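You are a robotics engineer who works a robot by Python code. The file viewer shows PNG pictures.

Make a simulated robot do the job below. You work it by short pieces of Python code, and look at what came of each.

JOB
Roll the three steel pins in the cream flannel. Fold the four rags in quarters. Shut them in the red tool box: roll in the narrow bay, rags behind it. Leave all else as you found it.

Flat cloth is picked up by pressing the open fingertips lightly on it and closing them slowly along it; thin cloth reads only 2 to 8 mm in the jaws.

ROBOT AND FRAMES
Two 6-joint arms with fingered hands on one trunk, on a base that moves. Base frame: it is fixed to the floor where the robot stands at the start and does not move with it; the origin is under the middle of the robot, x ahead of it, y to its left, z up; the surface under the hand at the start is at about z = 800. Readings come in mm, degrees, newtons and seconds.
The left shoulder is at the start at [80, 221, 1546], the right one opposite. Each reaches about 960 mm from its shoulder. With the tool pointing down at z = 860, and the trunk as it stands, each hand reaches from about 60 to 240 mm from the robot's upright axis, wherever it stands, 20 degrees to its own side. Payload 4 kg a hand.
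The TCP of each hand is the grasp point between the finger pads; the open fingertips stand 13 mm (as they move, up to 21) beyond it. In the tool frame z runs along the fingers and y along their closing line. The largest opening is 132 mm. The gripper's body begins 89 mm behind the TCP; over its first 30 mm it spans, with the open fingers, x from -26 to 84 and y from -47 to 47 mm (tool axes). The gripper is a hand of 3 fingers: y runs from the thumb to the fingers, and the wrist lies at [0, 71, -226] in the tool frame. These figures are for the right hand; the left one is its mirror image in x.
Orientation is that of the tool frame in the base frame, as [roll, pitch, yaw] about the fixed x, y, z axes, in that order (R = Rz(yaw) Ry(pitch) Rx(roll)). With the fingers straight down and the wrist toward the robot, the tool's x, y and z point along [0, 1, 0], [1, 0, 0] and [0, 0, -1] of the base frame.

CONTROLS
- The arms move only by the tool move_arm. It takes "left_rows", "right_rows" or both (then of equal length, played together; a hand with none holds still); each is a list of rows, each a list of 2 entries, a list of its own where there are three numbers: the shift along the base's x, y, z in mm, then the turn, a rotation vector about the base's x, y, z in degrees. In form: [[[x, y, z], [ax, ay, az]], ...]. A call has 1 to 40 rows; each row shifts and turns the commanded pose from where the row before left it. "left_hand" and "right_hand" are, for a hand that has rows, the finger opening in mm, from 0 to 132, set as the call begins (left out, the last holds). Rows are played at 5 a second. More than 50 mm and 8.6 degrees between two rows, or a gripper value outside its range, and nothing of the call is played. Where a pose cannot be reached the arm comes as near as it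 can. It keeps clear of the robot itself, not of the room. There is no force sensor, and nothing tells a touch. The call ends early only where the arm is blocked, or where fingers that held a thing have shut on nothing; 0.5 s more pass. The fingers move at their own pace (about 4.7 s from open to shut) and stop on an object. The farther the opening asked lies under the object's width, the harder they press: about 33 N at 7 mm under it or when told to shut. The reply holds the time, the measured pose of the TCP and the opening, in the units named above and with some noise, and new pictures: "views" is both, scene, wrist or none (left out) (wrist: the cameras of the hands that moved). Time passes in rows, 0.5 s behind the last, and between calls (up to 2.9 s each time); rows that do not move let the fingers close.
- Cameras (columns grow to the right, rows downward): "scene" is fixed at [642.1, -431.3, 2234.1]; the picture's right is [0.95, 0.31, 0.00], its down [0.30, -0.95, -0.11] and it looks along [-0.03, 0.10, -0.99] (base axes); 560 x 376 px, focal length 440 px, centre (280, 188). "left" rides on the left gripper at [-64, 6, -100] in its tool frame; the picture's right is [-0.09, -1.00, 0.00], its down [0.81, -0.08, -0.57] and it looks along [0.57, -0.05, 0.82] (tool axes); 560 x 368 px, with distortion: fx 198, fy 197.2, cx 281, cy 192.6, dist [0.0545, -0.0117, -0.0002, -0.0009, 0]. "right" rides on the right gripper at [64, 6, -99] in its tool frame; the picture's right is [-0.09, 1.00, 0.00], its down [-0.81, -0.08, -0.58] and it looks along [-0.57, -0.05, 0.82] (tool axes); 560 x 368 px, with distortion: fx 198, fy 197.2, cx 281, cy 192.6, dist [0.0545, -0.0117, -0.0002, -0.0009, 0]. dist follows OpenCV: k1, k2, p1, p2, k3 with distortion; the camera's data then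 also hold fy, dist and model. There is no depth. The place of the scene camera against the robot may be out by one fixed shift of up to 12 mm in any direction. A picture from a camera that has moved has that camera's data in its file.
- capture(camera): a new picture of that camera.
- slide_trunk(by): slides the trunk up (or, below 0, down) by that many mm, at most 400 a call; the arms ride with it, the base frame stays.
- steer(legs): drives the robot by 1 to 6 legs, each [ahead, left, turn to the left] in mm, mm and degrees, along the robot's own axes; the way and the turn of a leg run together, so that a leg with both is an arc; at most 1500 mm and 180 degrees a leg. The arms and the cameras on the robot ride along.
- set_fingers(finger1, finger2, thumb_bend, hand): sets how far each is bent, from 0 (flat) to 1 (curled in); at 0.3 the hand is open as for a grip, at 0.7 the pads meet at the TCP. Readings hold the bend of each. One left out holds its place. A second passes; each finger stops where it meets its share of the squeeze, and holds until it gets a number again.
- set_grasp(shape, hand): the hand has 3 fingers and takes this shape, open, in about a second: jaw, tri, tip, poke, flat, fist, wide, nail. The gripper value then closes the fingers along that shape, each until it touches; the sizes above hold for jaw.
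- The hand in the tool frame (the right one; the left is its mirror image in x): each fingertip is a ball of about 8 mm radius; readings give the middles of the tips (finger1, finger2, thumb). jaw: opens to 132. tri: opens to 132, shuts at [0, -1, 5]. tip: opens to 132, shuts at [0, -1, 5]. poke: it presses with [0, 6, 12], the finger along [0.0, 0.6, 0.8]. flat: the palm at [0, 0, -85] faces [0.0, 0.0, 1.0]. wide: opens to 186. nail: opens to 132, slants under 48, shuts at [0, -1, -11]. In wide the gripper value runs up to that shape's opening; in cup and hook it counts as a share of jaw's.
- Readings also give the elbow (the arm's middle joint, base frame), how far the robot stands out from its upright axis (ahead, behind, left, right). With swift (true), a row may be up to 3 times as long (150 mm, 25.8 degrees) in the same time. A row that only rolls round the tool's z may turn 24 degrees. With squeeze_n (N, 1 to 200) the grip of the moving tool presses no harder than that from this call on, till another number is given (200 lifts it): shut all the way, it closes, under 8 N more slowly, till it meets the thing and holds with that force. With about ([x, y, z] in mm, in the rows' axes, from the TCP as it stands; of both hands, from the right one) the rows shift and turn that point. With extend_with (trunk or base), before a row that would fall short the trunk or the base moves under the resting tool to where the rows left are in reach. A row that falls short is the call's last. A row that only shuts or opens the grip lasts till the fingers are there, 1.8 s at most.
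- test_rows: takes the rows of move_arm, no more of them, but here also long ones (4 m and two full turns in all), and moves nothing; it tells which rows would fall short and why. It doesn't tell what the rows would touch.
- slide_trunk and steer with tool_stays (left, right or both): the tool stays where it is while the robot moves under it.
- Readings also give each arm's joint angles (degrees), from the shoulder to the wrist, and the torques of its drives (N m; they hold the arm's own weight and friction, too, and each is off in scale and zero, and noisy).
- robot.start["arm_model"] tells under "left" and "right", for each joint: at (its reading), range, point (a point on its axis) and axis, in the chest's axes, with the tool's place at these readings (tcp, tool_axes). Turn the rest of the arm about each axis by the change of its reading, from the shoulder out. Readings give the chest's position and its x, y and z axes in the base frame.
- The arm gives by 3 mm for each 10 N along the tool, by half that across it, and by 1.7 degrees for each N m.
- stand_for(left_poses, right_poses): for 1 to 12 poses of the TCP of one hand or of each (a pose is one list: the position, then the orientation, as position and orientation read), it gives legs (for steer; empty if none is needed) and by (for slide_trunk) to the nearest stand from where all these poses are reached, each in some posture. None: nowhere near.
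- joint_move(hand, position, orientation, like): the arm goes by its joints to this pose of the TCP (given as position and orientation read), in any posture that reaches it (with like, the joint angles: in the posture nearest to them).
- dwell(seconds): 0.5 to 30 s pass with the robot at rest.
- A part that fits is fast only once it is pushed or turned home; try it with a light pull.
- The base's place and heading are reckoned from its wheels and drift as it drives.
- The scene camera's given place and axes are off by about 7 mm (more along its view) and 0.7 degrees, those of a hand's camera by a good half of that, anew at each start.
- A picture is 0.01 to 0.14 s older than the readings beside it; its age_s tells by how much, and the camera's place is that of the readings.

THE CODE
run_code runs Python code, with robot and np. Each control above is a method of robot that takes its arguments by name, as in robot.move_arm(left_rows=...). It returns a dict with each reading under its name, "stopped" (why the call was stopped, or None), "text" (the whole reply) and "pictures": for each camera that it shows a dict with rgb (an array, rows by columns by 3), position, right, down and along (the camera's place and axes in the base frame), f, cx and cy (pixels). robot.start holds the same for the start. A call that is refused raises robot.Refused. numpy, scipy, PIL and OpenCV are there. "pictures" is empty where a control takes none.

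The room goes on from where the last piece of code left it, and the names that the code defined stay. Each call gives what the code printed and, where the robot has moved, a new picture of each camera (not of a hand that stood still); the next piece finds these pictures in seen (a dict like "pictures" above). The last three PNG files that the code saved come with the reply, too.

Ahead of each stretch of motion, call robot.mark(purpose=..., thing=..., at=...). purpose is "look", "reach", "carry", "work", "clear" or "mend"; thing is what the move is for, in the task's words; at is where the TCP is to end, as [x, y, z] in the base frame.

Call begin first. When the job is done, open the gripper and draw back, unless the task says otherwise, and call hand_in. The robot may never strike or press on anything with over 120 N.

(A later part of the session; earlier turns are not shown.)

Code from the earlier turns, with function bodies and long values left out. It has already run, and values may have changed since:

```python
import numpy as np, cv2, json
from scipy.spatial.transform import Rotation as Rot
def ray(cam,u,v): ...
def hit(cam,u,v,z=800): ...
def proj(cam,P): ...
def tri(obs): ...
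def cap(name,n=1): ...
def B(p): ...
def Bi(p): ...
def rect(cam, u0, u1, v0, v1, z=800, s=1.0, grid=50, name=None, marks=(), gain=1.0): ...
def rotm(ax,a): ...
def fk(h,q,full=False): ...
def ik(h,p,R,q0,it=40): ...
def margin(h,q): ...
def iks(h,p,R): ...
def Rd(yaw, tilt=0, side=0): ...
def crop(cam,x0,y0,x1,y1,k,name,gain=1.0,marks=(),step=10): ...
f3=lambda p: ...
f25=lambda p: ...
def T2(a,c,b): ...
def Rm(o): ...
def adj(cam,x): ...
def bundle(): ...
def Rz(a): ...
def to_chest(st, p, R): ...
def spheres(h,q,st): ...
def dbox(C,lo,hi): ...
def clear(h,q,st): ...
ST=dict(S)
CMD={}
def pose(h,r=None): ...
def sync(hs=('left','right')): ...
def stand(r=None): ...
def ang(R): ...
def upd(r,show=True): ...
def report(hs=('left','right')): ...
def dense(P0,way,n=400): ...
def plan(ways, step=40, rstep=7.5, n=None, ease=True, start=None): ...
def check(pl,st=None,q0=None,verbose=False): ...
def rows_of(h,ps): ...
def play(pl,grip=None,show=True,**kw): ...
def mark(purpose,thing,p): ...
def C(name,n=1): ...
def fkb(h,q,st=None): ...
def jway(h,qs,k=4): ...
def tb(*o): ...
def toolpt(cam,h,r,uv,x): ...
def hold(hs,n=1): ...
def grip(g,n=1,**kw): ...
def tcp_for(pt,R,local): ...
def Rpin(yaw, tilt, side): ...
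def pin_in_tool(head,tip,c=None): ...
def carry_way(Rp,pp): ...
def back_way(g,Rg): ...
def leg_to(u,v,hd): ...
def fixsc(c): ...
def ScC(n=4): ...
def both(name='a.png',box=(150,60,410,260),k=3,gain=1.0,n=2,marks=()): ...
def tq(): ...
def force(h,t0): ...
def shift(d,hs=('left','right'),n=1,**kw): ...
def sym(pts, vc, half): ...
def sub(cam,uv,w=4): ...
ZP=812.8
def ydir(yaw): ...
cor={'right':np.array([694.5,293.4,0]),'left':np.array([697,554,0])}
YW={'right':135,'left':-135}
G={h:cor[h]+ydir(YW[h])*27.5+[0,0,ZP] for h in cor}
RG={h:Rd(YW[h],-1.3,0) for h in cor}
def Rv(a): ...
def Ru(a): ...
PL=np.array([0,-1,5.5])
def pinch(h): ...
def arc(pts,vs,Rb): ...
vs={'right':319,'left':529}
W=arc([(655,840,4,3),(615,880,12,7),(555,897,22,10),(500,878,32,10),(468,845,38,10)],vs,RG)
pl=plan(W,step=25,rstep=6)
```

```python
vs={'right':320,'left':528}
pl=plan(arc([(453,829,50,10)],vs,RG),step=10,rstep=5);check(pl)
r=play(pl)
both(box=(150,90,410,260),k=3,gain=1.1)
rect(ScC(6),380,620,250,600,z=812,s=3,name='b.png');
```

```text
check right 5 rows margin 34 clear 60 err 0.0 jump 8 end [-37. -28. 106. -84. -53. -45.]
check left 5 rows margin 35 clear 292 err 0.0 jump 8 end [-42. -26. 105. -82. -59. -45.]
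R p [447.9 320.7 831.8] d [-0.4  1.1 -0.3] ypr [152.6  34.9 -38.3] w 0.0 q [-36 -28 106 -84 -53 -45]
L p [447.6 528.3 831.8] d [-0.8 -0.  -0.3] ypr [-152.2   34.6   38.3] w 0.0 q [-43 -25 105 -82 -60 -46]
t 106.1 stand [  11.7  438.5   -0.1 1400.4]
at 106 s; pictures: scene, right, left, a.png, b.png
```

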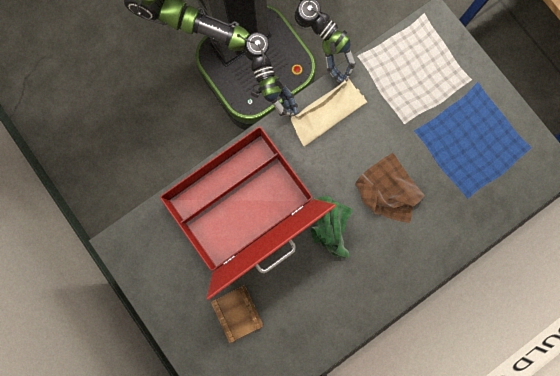

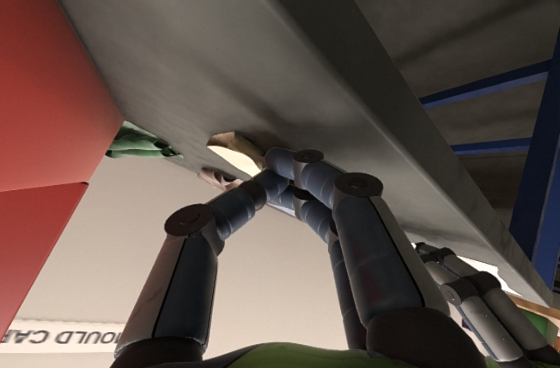

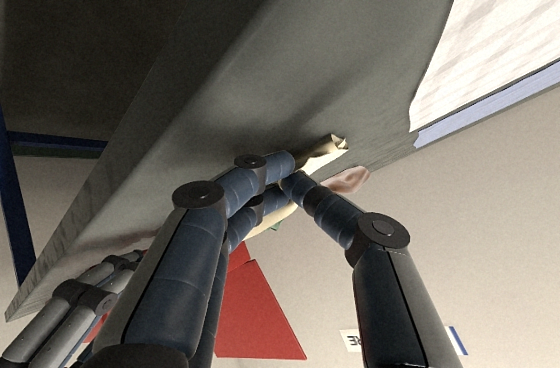

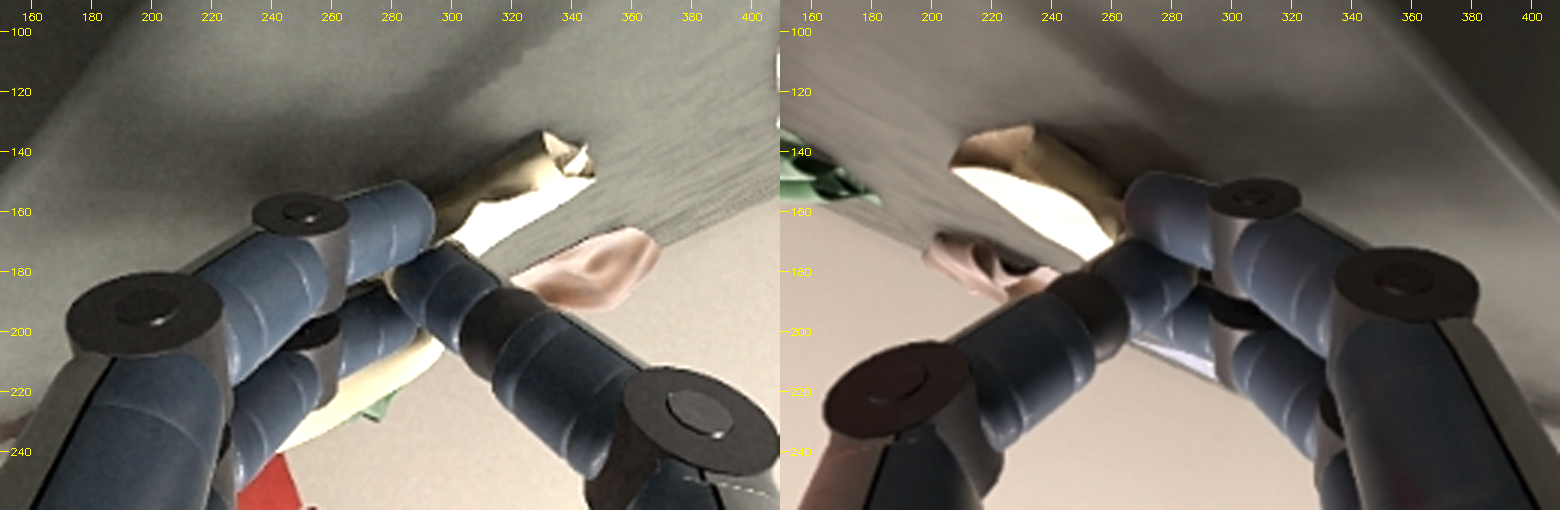

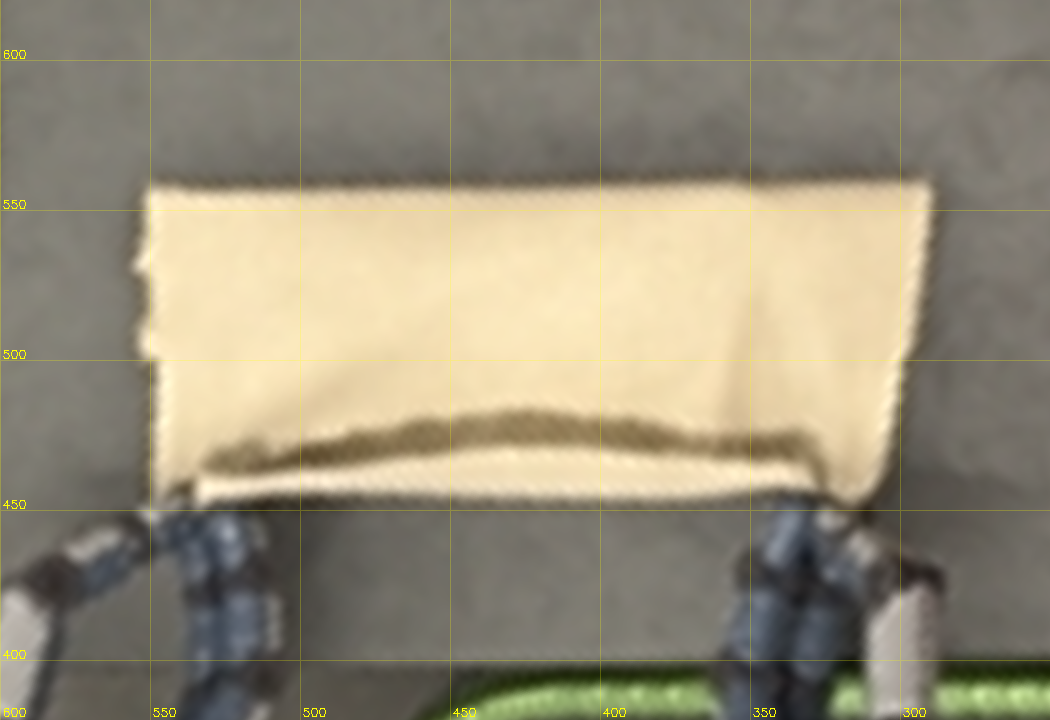

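```python
mark('clear','cream flannel',(420,330,860))
r=grip({'left':24,'right':24},show=False)
rect(ScC(4),380,620,250,600,z=812,s=3,name='a.png');
pl=plan(arc([(428,836,46,10),(412,865,30,5)],{'right':318,'left':530},RG),step=18,rstep=7);check(pl)
r=play(pl)
both(box=(100,40,460,280),k=2,gain=1.1,name='c.png')
rect(ScC(6),380,620,250,600,z=812,s=3,name='b.png');
```

```text
check right 6 rows margin 24 clear 67 err 0.0 jump 11 end [-39. -27. 123. -56. -70. -81.]
check left 6 rows margin 26 clear 295 err 0.0 jump 10 end [-44. -25. 121. -57. -75. -79.]
R p [409.  319.  868.4] d [ 0.3  0.8 -1.1] ypr [140.5  18.  -23.9] w 24.1 q [-38 -27 123 -56 -70 -81]
L p [408.8 530.2 868.7] d [ 0.1  0.4 -0.8] ypr [-140.5   17.8   24.1] w 25.2 q [-44 -24 121 -57 -75 -79]
t 109.9 stand [  11.7  438.5   -0.1 1400.4]
at 110 s; pictures: scene, right, left, a.png, c.png, b.png
```

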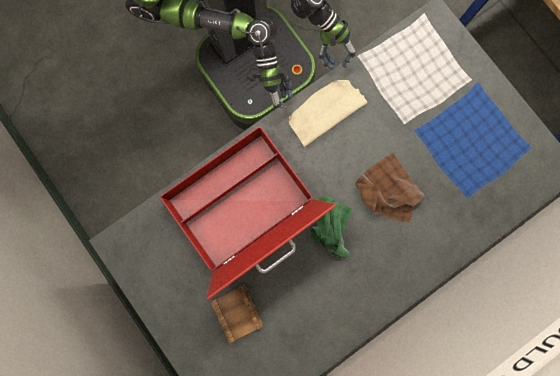

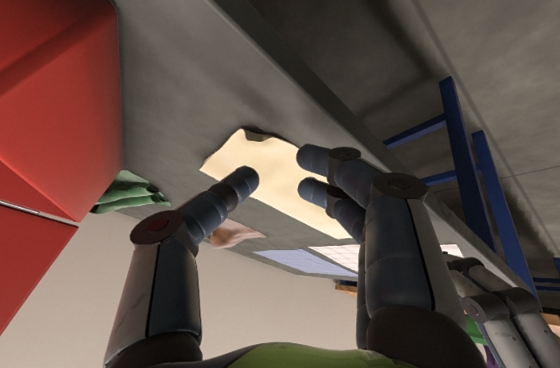

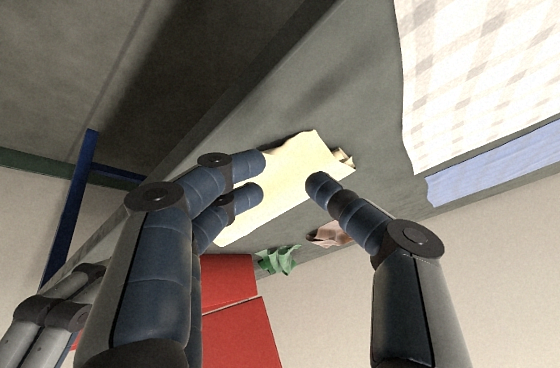

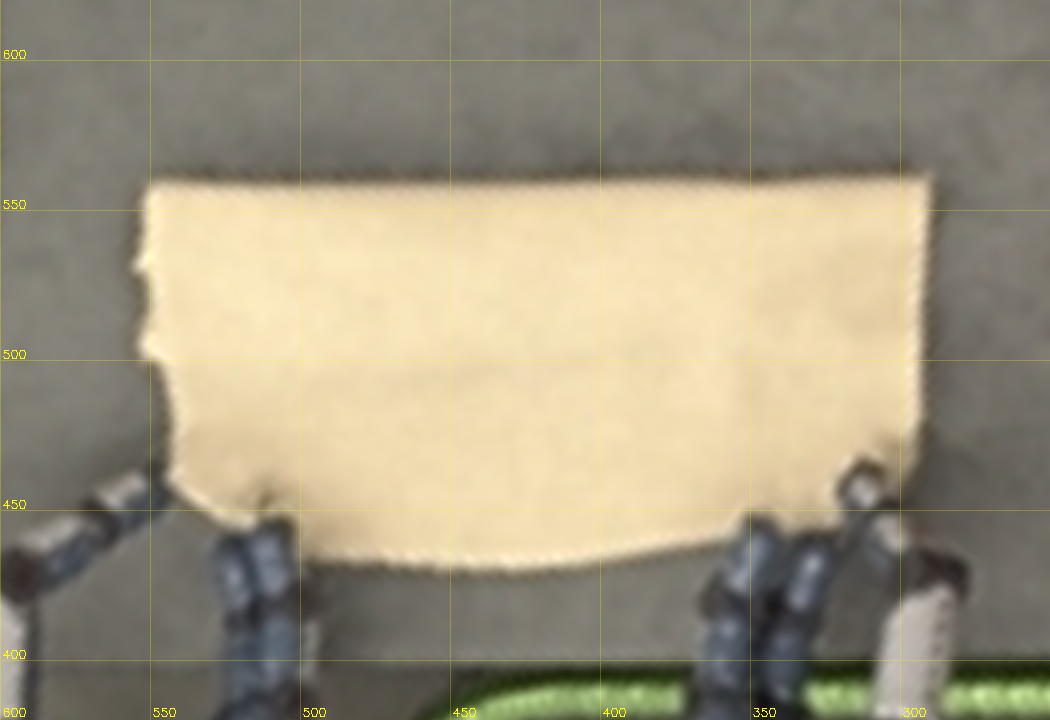

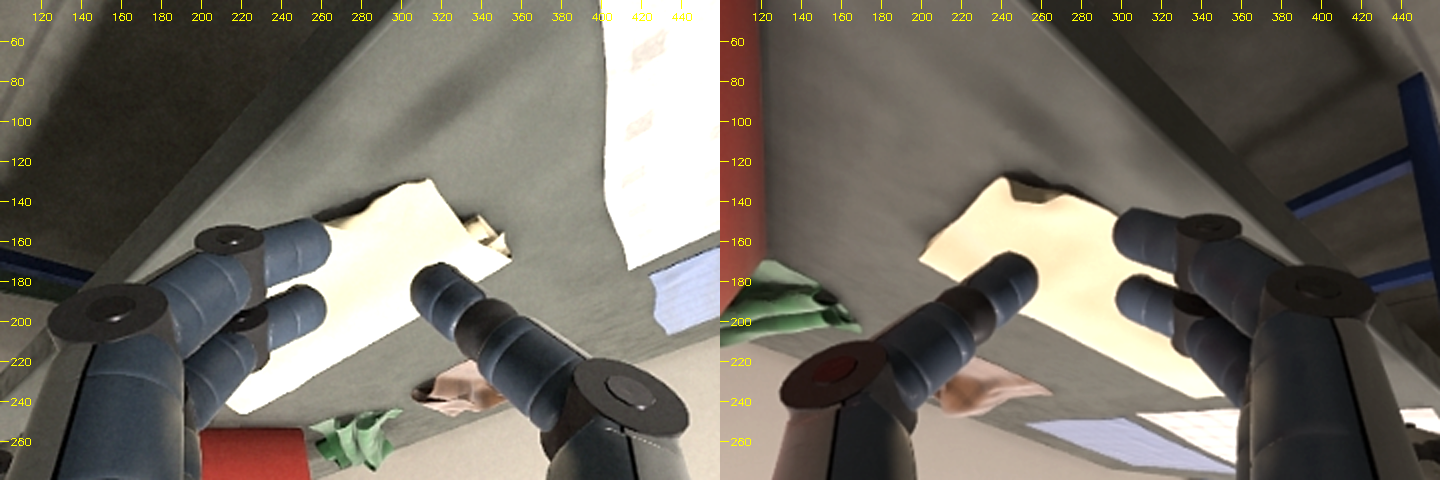

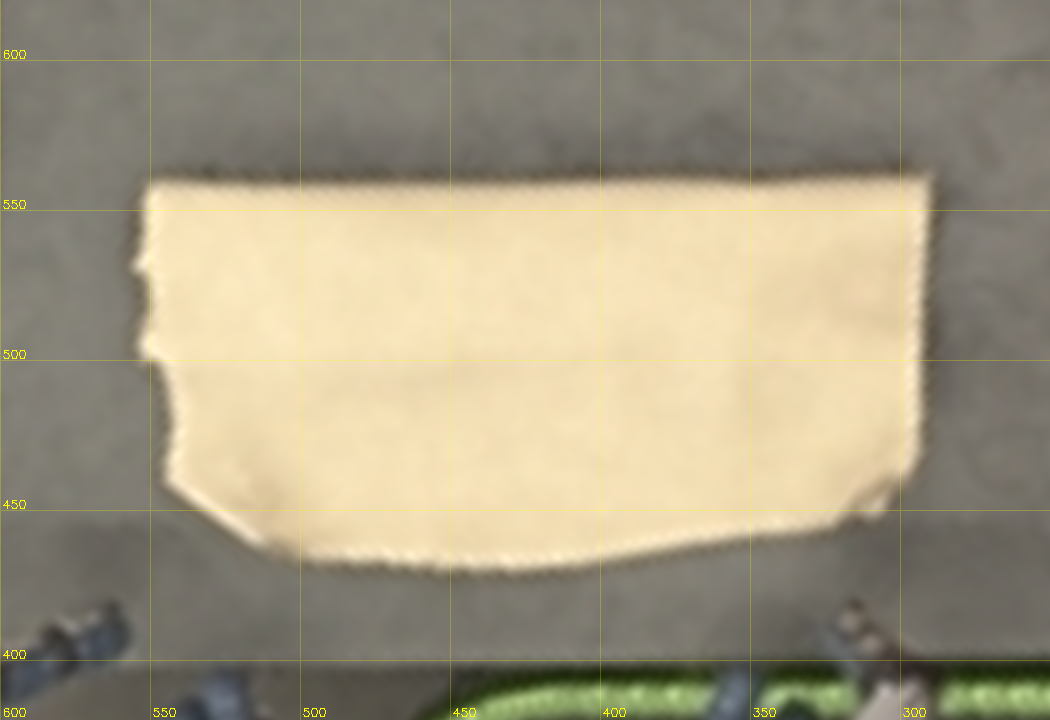

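```python
R0=Rd(180,-1.8,0)
mark('work','roll the pins in the flannel',(620,372,832))
W={'right':[((470,360,862),Rd(168,4,-4)),((500,372,838),R0)],'left':[((470,494,862),Rd(-168,4,4)),((500,484,836),R0)]}
pl=plan(W,step=30);check(pl)
print(robot.test_rows(left_rows=rows_of('left',pl['left']),right_rows=rows_of('right',pl['right']))['text'][:200])
r=play(pl,grip={'left':13,'right':13})
t0=tq()
r=shift((0,0,-5),n=2)
for h in CMD: print(h,force(h,t0))
both(box=(150,60,410,300),k=3)
```

```text
check right 9 rows margin 18 clear 82 err 0.0 jump 11 end [ -25.   -0.  103.  -16.  -68. -154.]
check left 9 rows margin 20 clear 244 err 0.0 jump 11 end [ -27.    1.  102.  -17.  -68. -152.]
every row is in reach
left fingertips at the last pose, as now bent (base frame): [[681.0, 106.0, 831.0], [667.0, 87.0, 831.0], [708.0, 71.0, 831.0]]
right fingertips at the last pose, as now bent (ba
R p [500.3 373.  836.7] d [ 0.3  1.  -1.3] ypr [-179.9   -1.7   -0.1] w 12.2 q [ -24    0  103  -16  -68 -154]
L p [499.7 484.  835.2] d [-0.3 -0.  -0.8] ypr [-179.8   -1.7    0.3] w 13.3 q [ -27    1  102  -17  -68 -151]
t 112.2 stand [  11.7  438.5   -0.1 1400.4]
L p [500.2 483.6 830.3] d [ 0.2 -0.4 -0.7] ypr [-179.7   -1.7    0.3] w 13.3 q [ -27    1  101  -18  -68 -151]
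R p [499.8 373.  832.1] d [-0.2  1.  -0.9] ypr [-179.9   -1.7   -0.1] w 12.2 q [ -24    0  103  -16  -67 -154]
t 113.9 stand [  11.7  438.5   -0.1 1400.4]
left [-0.1  0.1 -0.5]
right [ 2.6 -0.3 -1.2]
at 114 s; pictures: scene, right, left, a.png
```

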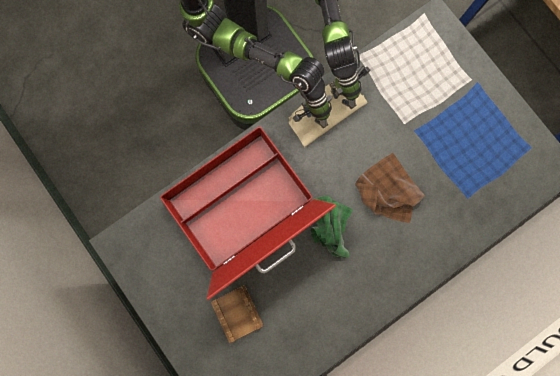

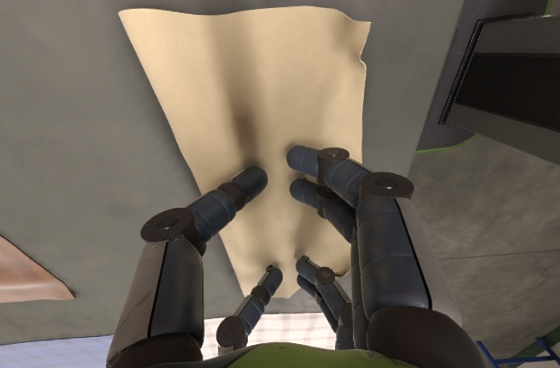

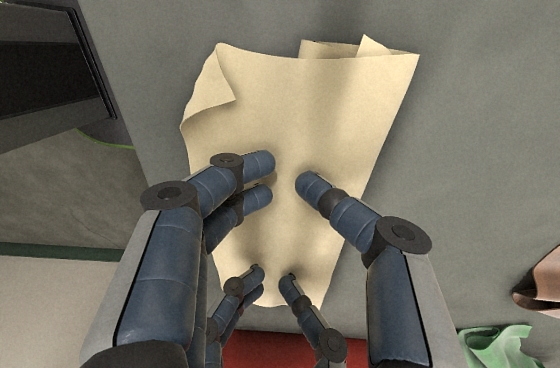

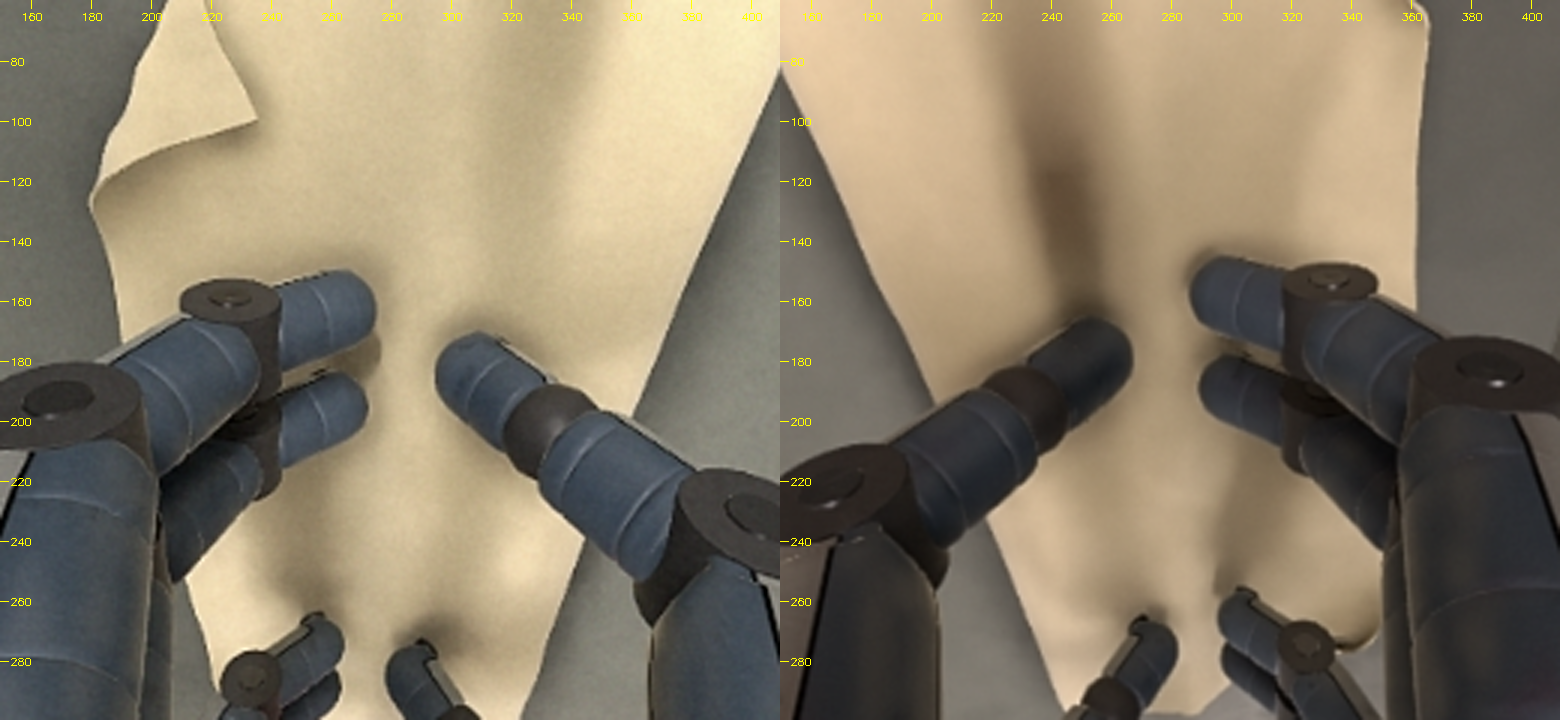

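```python
r=shift({'left':(0,0,-4.5),'right':(0,0,-4)},n=2)
for h in CMD: print(h,force(h,t0))
both(box=(150,60,410,300),k=3)
```

```text
L p [500.1 483.8 827.1] d [ 0.1 -0.2  0.6] ypr [-179.7   -1.6    0.3] w 12.9 q [ -27    1  100  -18  -67 -151]
R p [500.3 373.3 830.7] d [0.3 1.3 1.7] ypr [-179.9   -1.5   -0.1] w 12.6 q [ -24    0  102  -16  -67 -154]
t 114.8 stand [  11.7  438.5   -0.1 1400.5]
left [-0. -0.  3.]
right [ 1.9 -0.5  4.3]
at 115 s; pictures: scene, left, a.png
```

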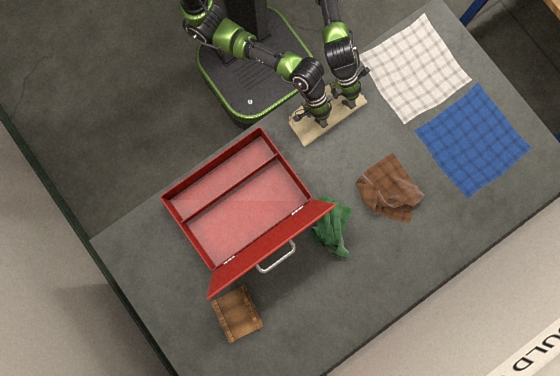

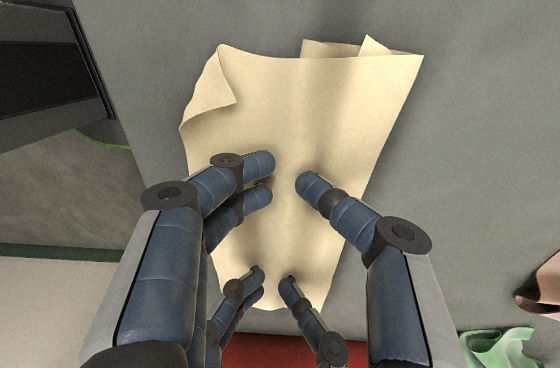

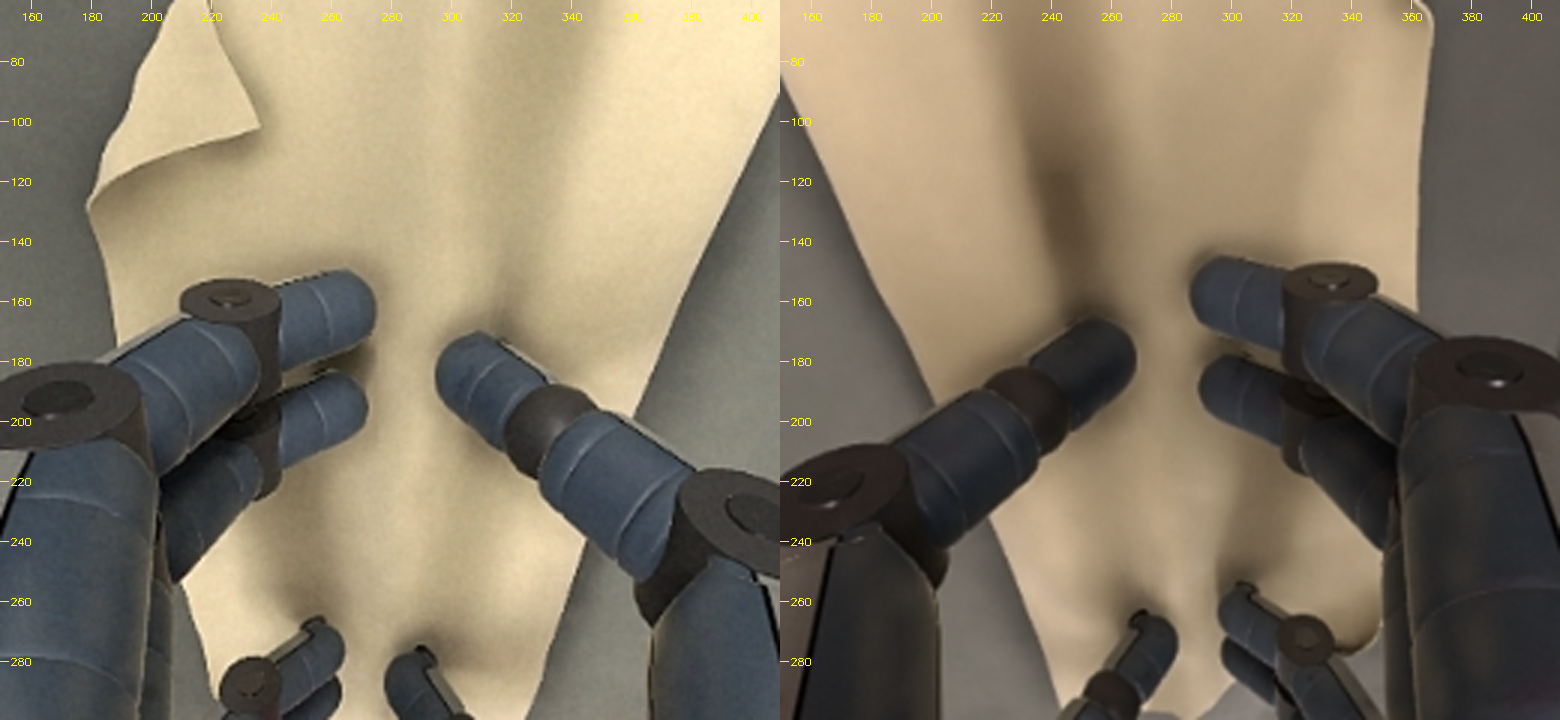

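```python
pl={h:[(CMD[h][0]+[8*(i+1),0,dz],CMD[h][1]) for i in range(7)] for h,dz in (('left',-1.8),('right',-0.8))}
r=play(pl)
for h in CMD: print(h,force(h,t0))
both(box=(130,0,430,320),k=3)
rect(ScC(4),380,680,250,600,z=812,s=3,name='b.png');
```

```text
L p [555.6 484.2 826. ] d [-0.4  0.2  1.3] ypr [-179.7   -1.6    0.4] w 12.9 q [ -24    8   91  -16  -64 -154]
R p [555.6 373.3 829.8] d [-0.4  1.3  1.6] ypr [-179.9   -1.7   -0.1] w 11.9 q [ -21    7   93  -14  -65 -157]
t 116.9 stand [  11.6  438.6   -0.1 1400.4]
left [-5.6  1.1  5. ]
right [-5.4 -1.6  6.1]
at 117 s; pictures: scene, right, left, a.png, b.png
```

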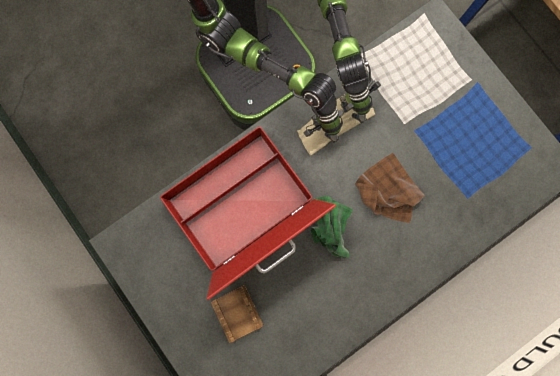

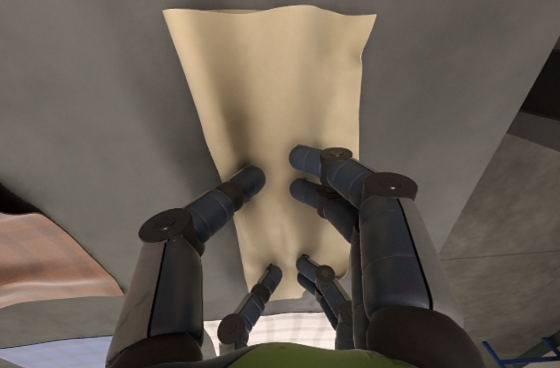

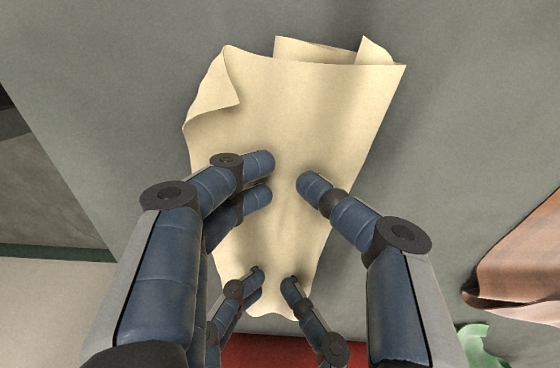

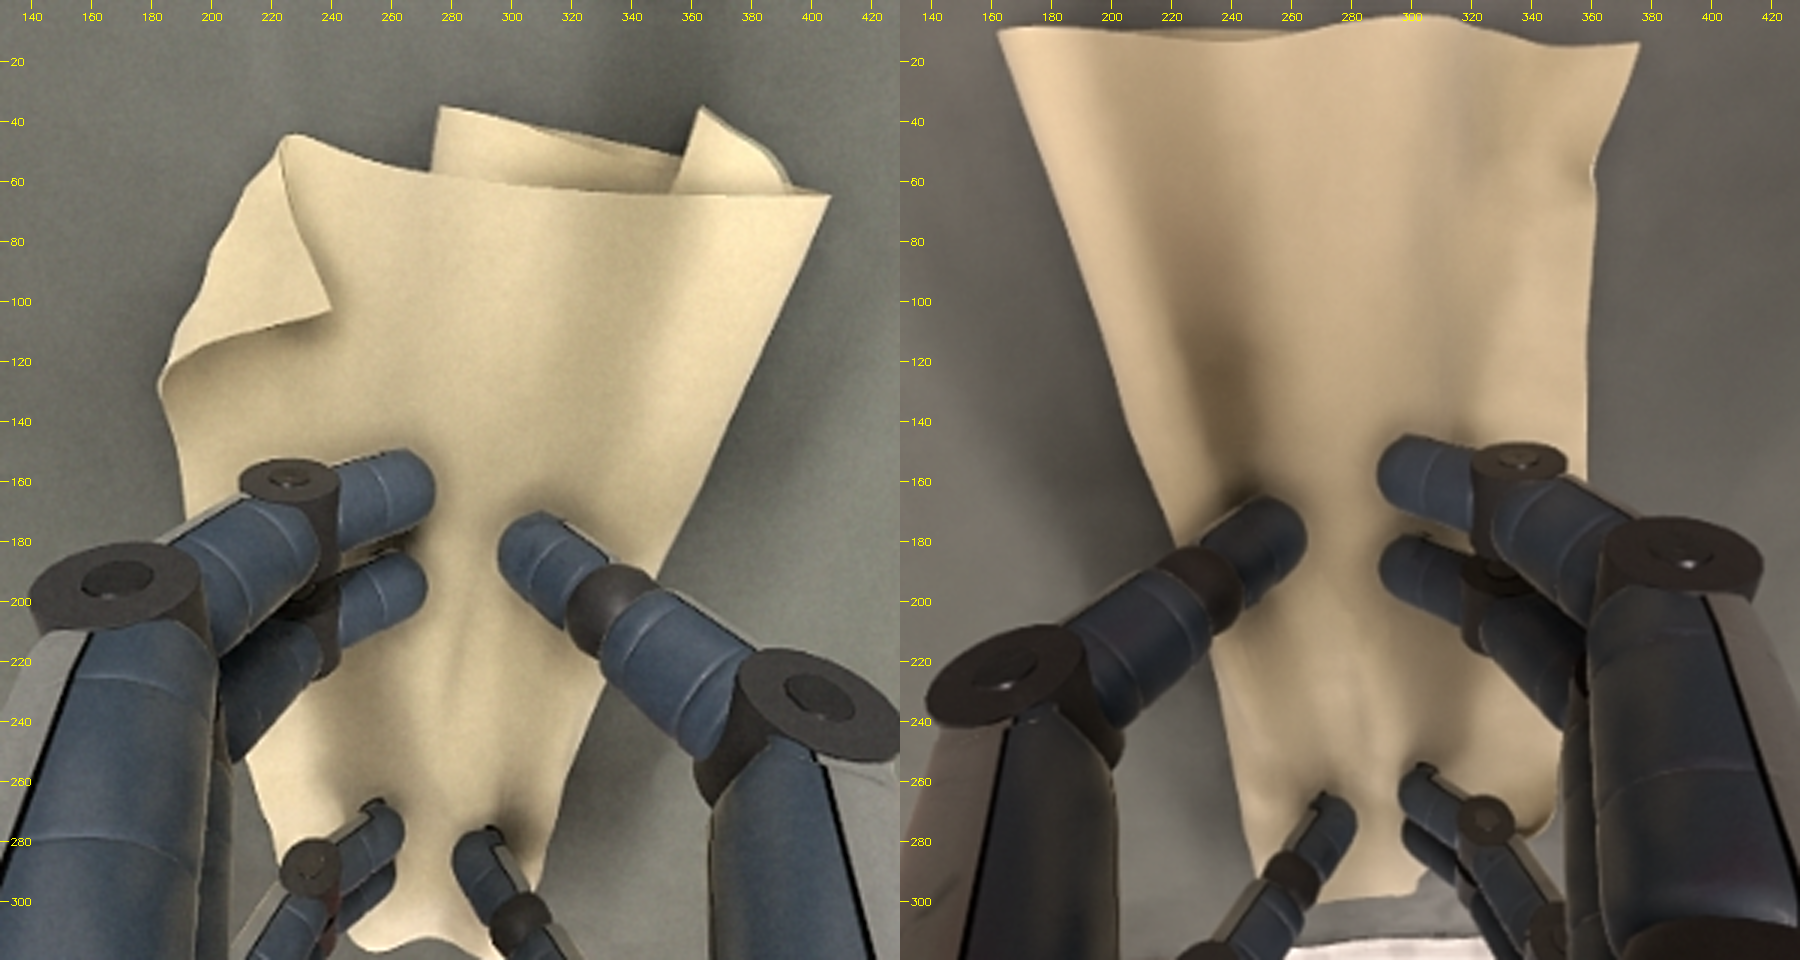

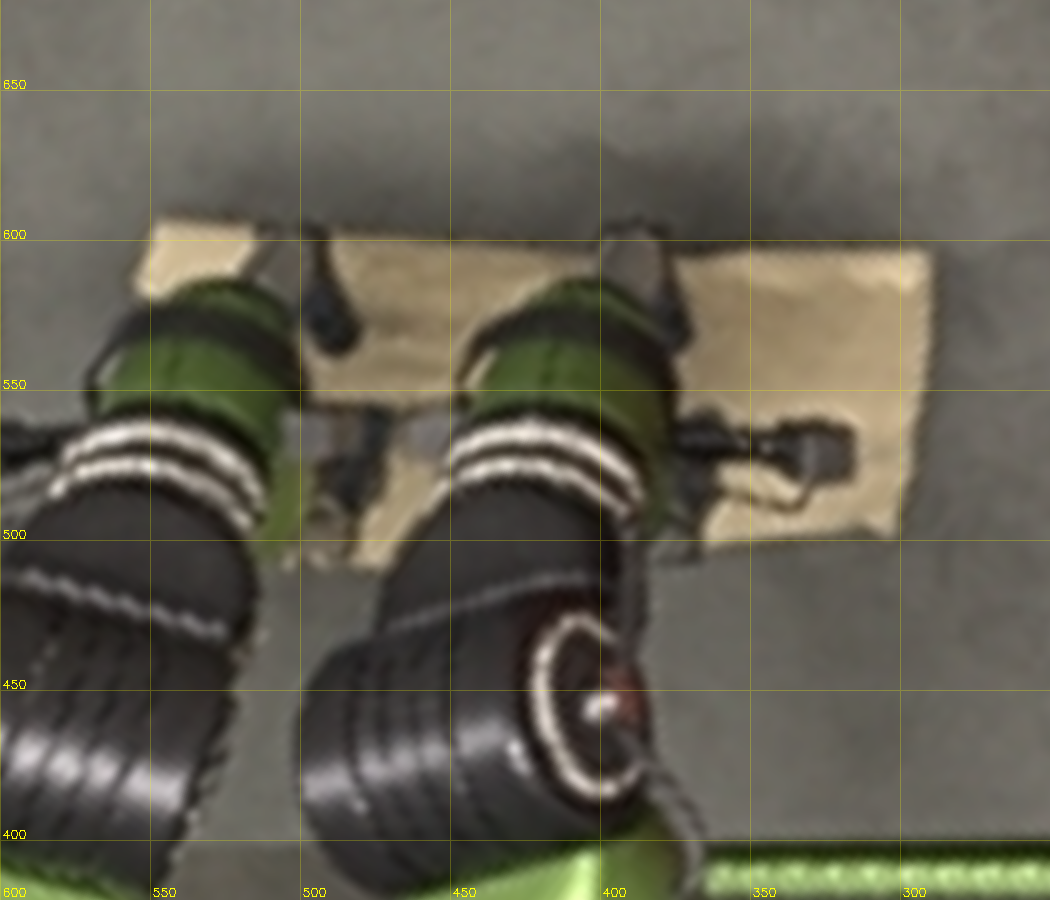

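```python
pl={h:[(CMD[h][0]+[7*(i+1),0,dz],CMD[h][1]) for i in range(8)] for h,dz in (('left',1.6),('right',1.2))}
r=play(pl)
for h in CMD: print(h,force(h,t0))
both(box=(130,0,430,320),k=3)
rect(ScC(4),450,750,250,600,z=812,s=3,name='b.png');
```

```text
L p [611.5 484.2 827.7] d [-0.5  0.2  1.4] ypr [-179.7   -1.6    0.4] w 13.3 q [ -21   16   81  -14  -61 -156]
R p [611.8 373.4 830.5] d [-0.2  1.4  1.1] ypr [-179.9   -1.6   -0.1] w 12.9 q [ -19   16   82  -13  -62 -159]
t 119.6 stand [  11.7  438.5   -0.1 1400.4]
left [-9.1  2.5  5.8]
right [-8.  -3.   4.5]
at 121 s; pictures: scene, right, left, a.png, b.png
```

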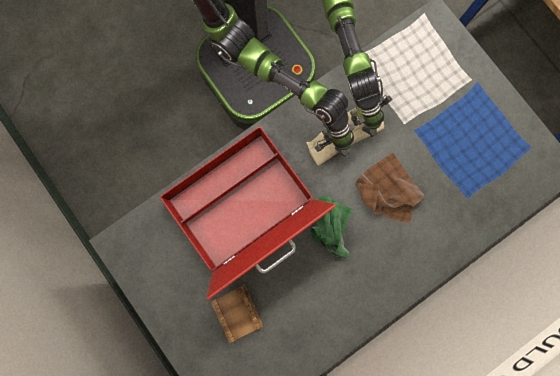

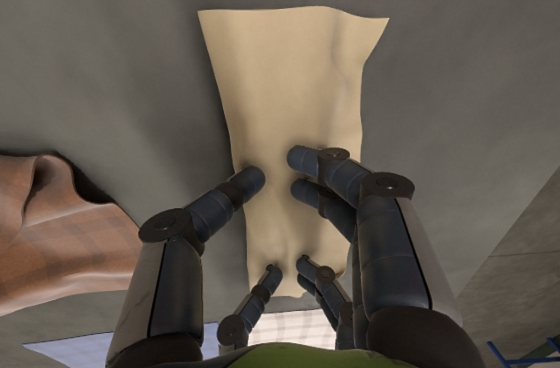

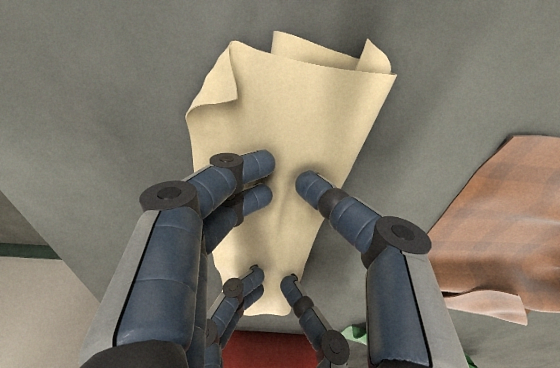

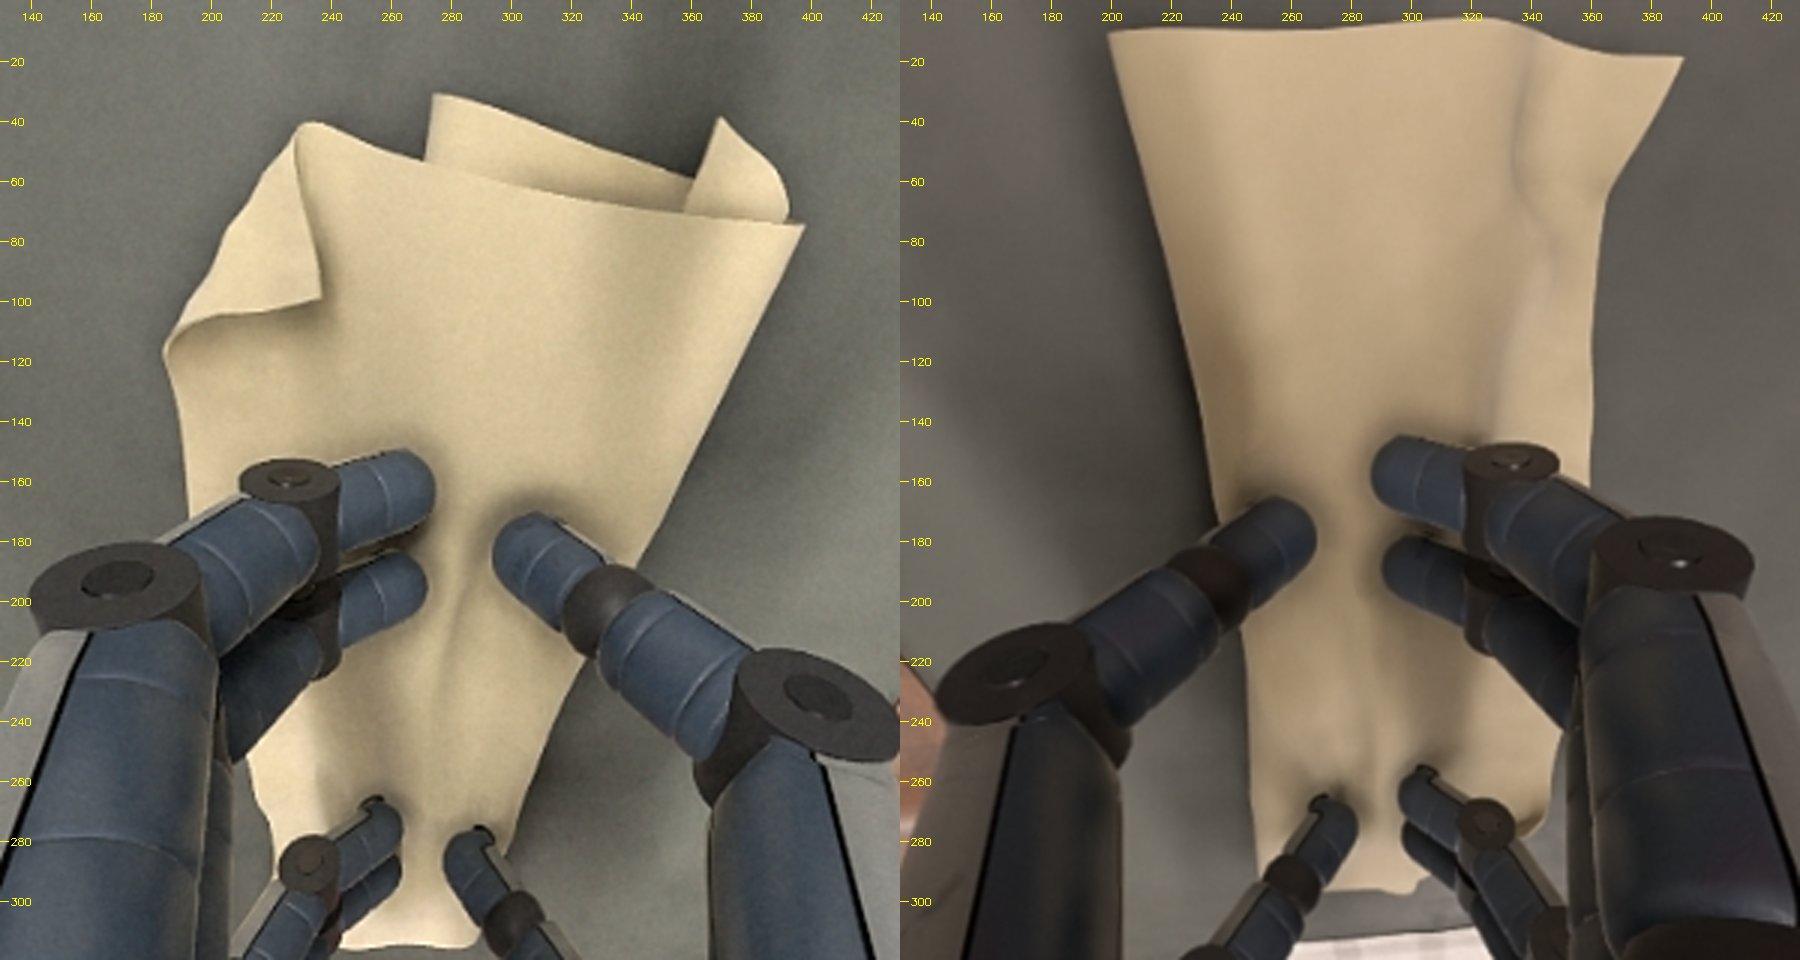

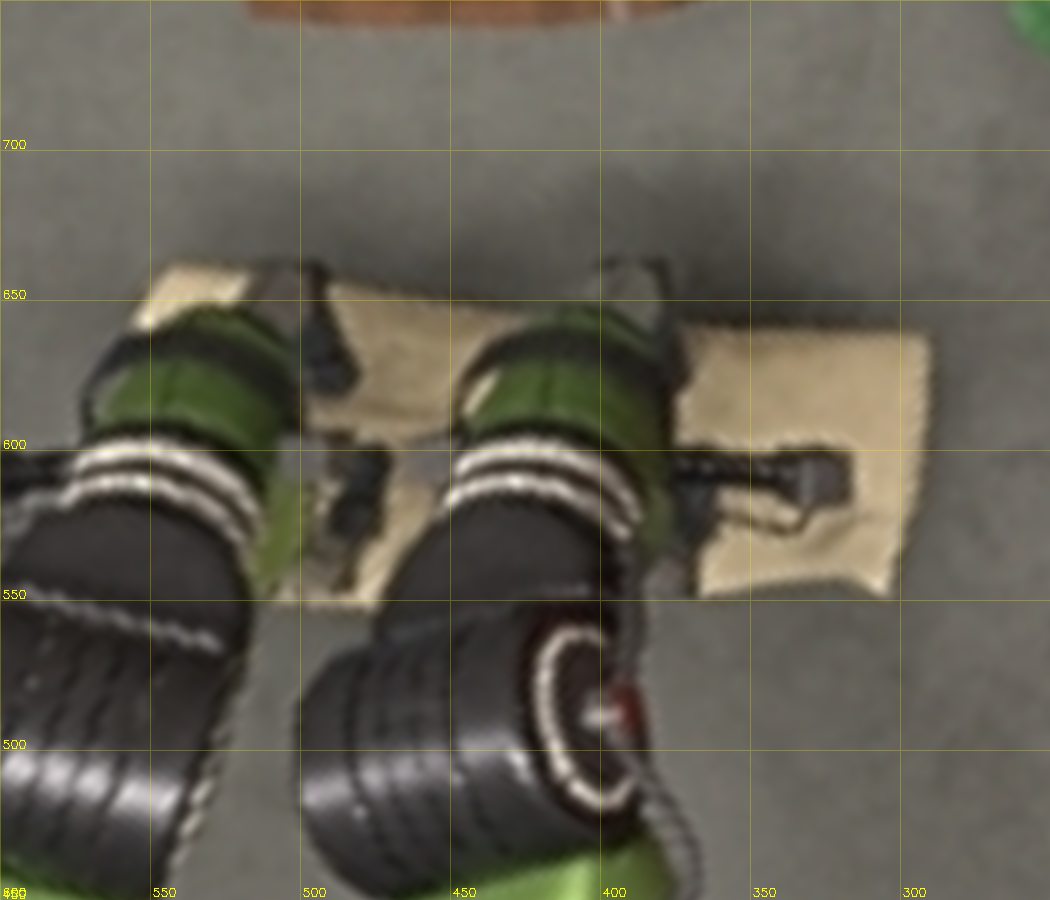

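```python
R1=Rd(174,-1,0)
mark('reach','flannel roll',(615,374,816))
pl=plan({'right':[((614,374,846),R1)],'left':[((626,484,844),R1)]},step=8,n=4);check(pl)
pl={h:[(CMD[h][0]+[0,0,8],CMD[h][1])]+pl[h][1:] for h in pl}
r=play({h:pl[h][:1] for h in pl},show=False)
r=play({h:pl[h][1:]+pl[h][-1:]*3 for h in pl},grip={'left':68,'right':68})
cL=C('left',3);cR=C('right',3)
rect(cR,520,700,270,580,z=811,s=3,name='a.png');rect(cL,520,700,270,580,z=811,s=3,name='b.png');
```

```text
check right 4 rows margin 15 clear 89 err 0.0 jump 3 end [ -20.   16.   84.  -18.  -65. -152.]
check left 4 rows margin 7 clear 243 err 0.0 jump 3 end [ -20.   18.   81.  -10.  -61. -165.]
R p [613.6 375.4 845.3] d [-0.4  1.4 -0.7] ypr [174.1  -1.   -0.1] w 67.5 q [ -20   16   84  -18  -65 -152]
L p [626.2 484.6 843.3] d [ 0.2  0.6 -0.7] ypr [174.  -1.   0.] w 67.2 q [ -20   18   81  -10  -61 -164]
t 123.4 stand [  11.7  438.5   -0.1 1400.4]
at 123 s; pictures: scene, right, left, a.png, b.png
```

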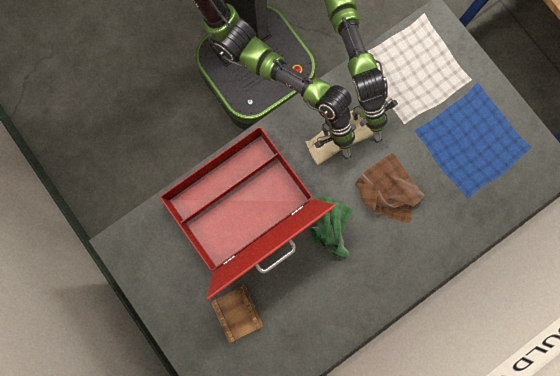

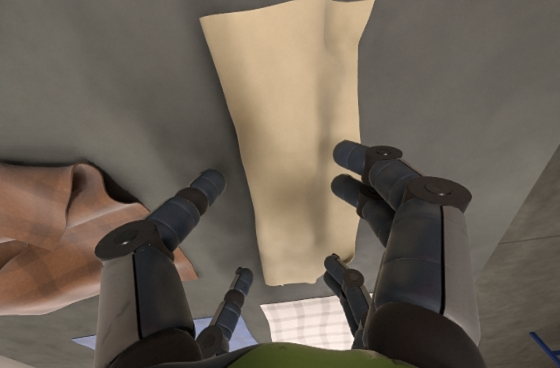

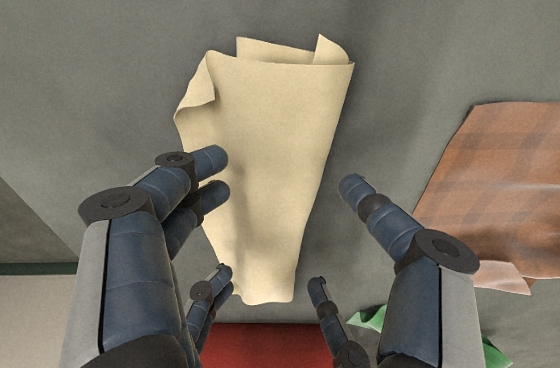

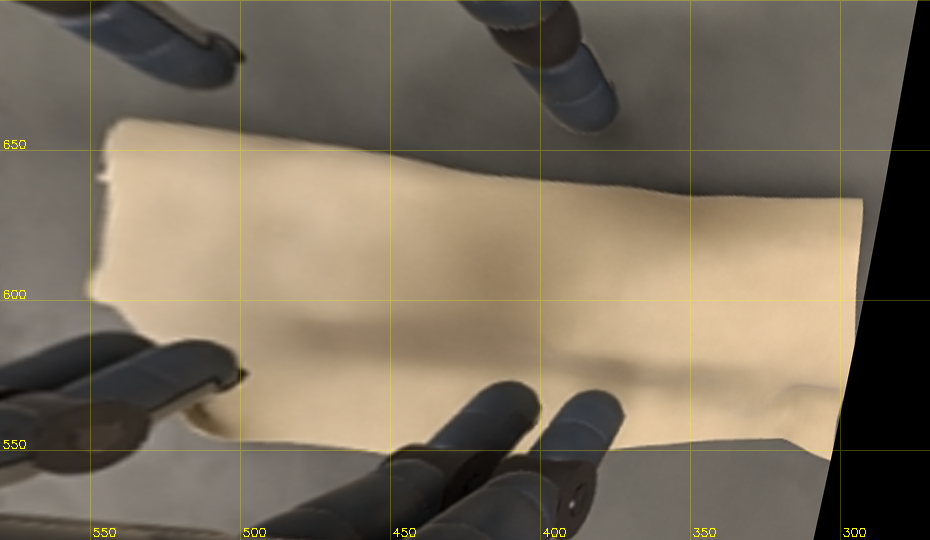

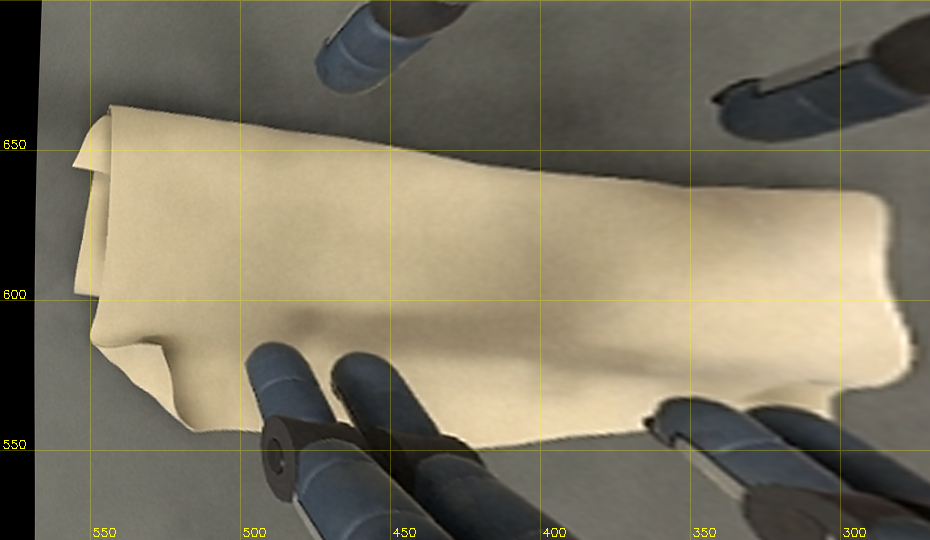

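```python
R1=Rd(173,-0.7,0)
pl=plan({'right':[((609,374,816),R1)],'left':[((625,484,816),R1)]},step=12);check(pl)
r=play(pl,show=False)
r=grip({'left':0,'right':0},n=1,squeeze_n=10)
print(ST['left_fingertips'],ST['right_fingertips'])
both(box=(130,0,430,320),k=3)
```

```text
check right 5 rows margin 21 clear 87 err 0.0 jump 1 end [ -20.   15.   80.  -19.  -61. -148.]
check left 5 rows margin 7 clear 240 err 0.0 jump 1 end [ -19.   17.   77.  -10.  -56. -165.]
L p [625.3 484.6 818.7] d [0.3 0.6 2.7] ypr [173.4  -0.6   0.2] w 39.2 q [ -20   18   77  -10  -56 -164]
R p [608.6 375.5 816. ] d [-0.4  1.5  0. ] ypr [173.1  -0.6   0.2] w 47.6 q [ -20   15   80  -20  -61 -148]
t 127.5 stand [  11.7  438.5   -0.1 1400.4]
[[-11.3, 24.7, 5.4], [12.1, 25.8, 4.5], [0.0, -28.5, 3.5]] [[12.2, 26.8, 6.2], [-12.0, 25.5, 5.1], [-0.4, -39.4, 3.8]]
at 128 s; pictures: scene, right, left, a.png
```

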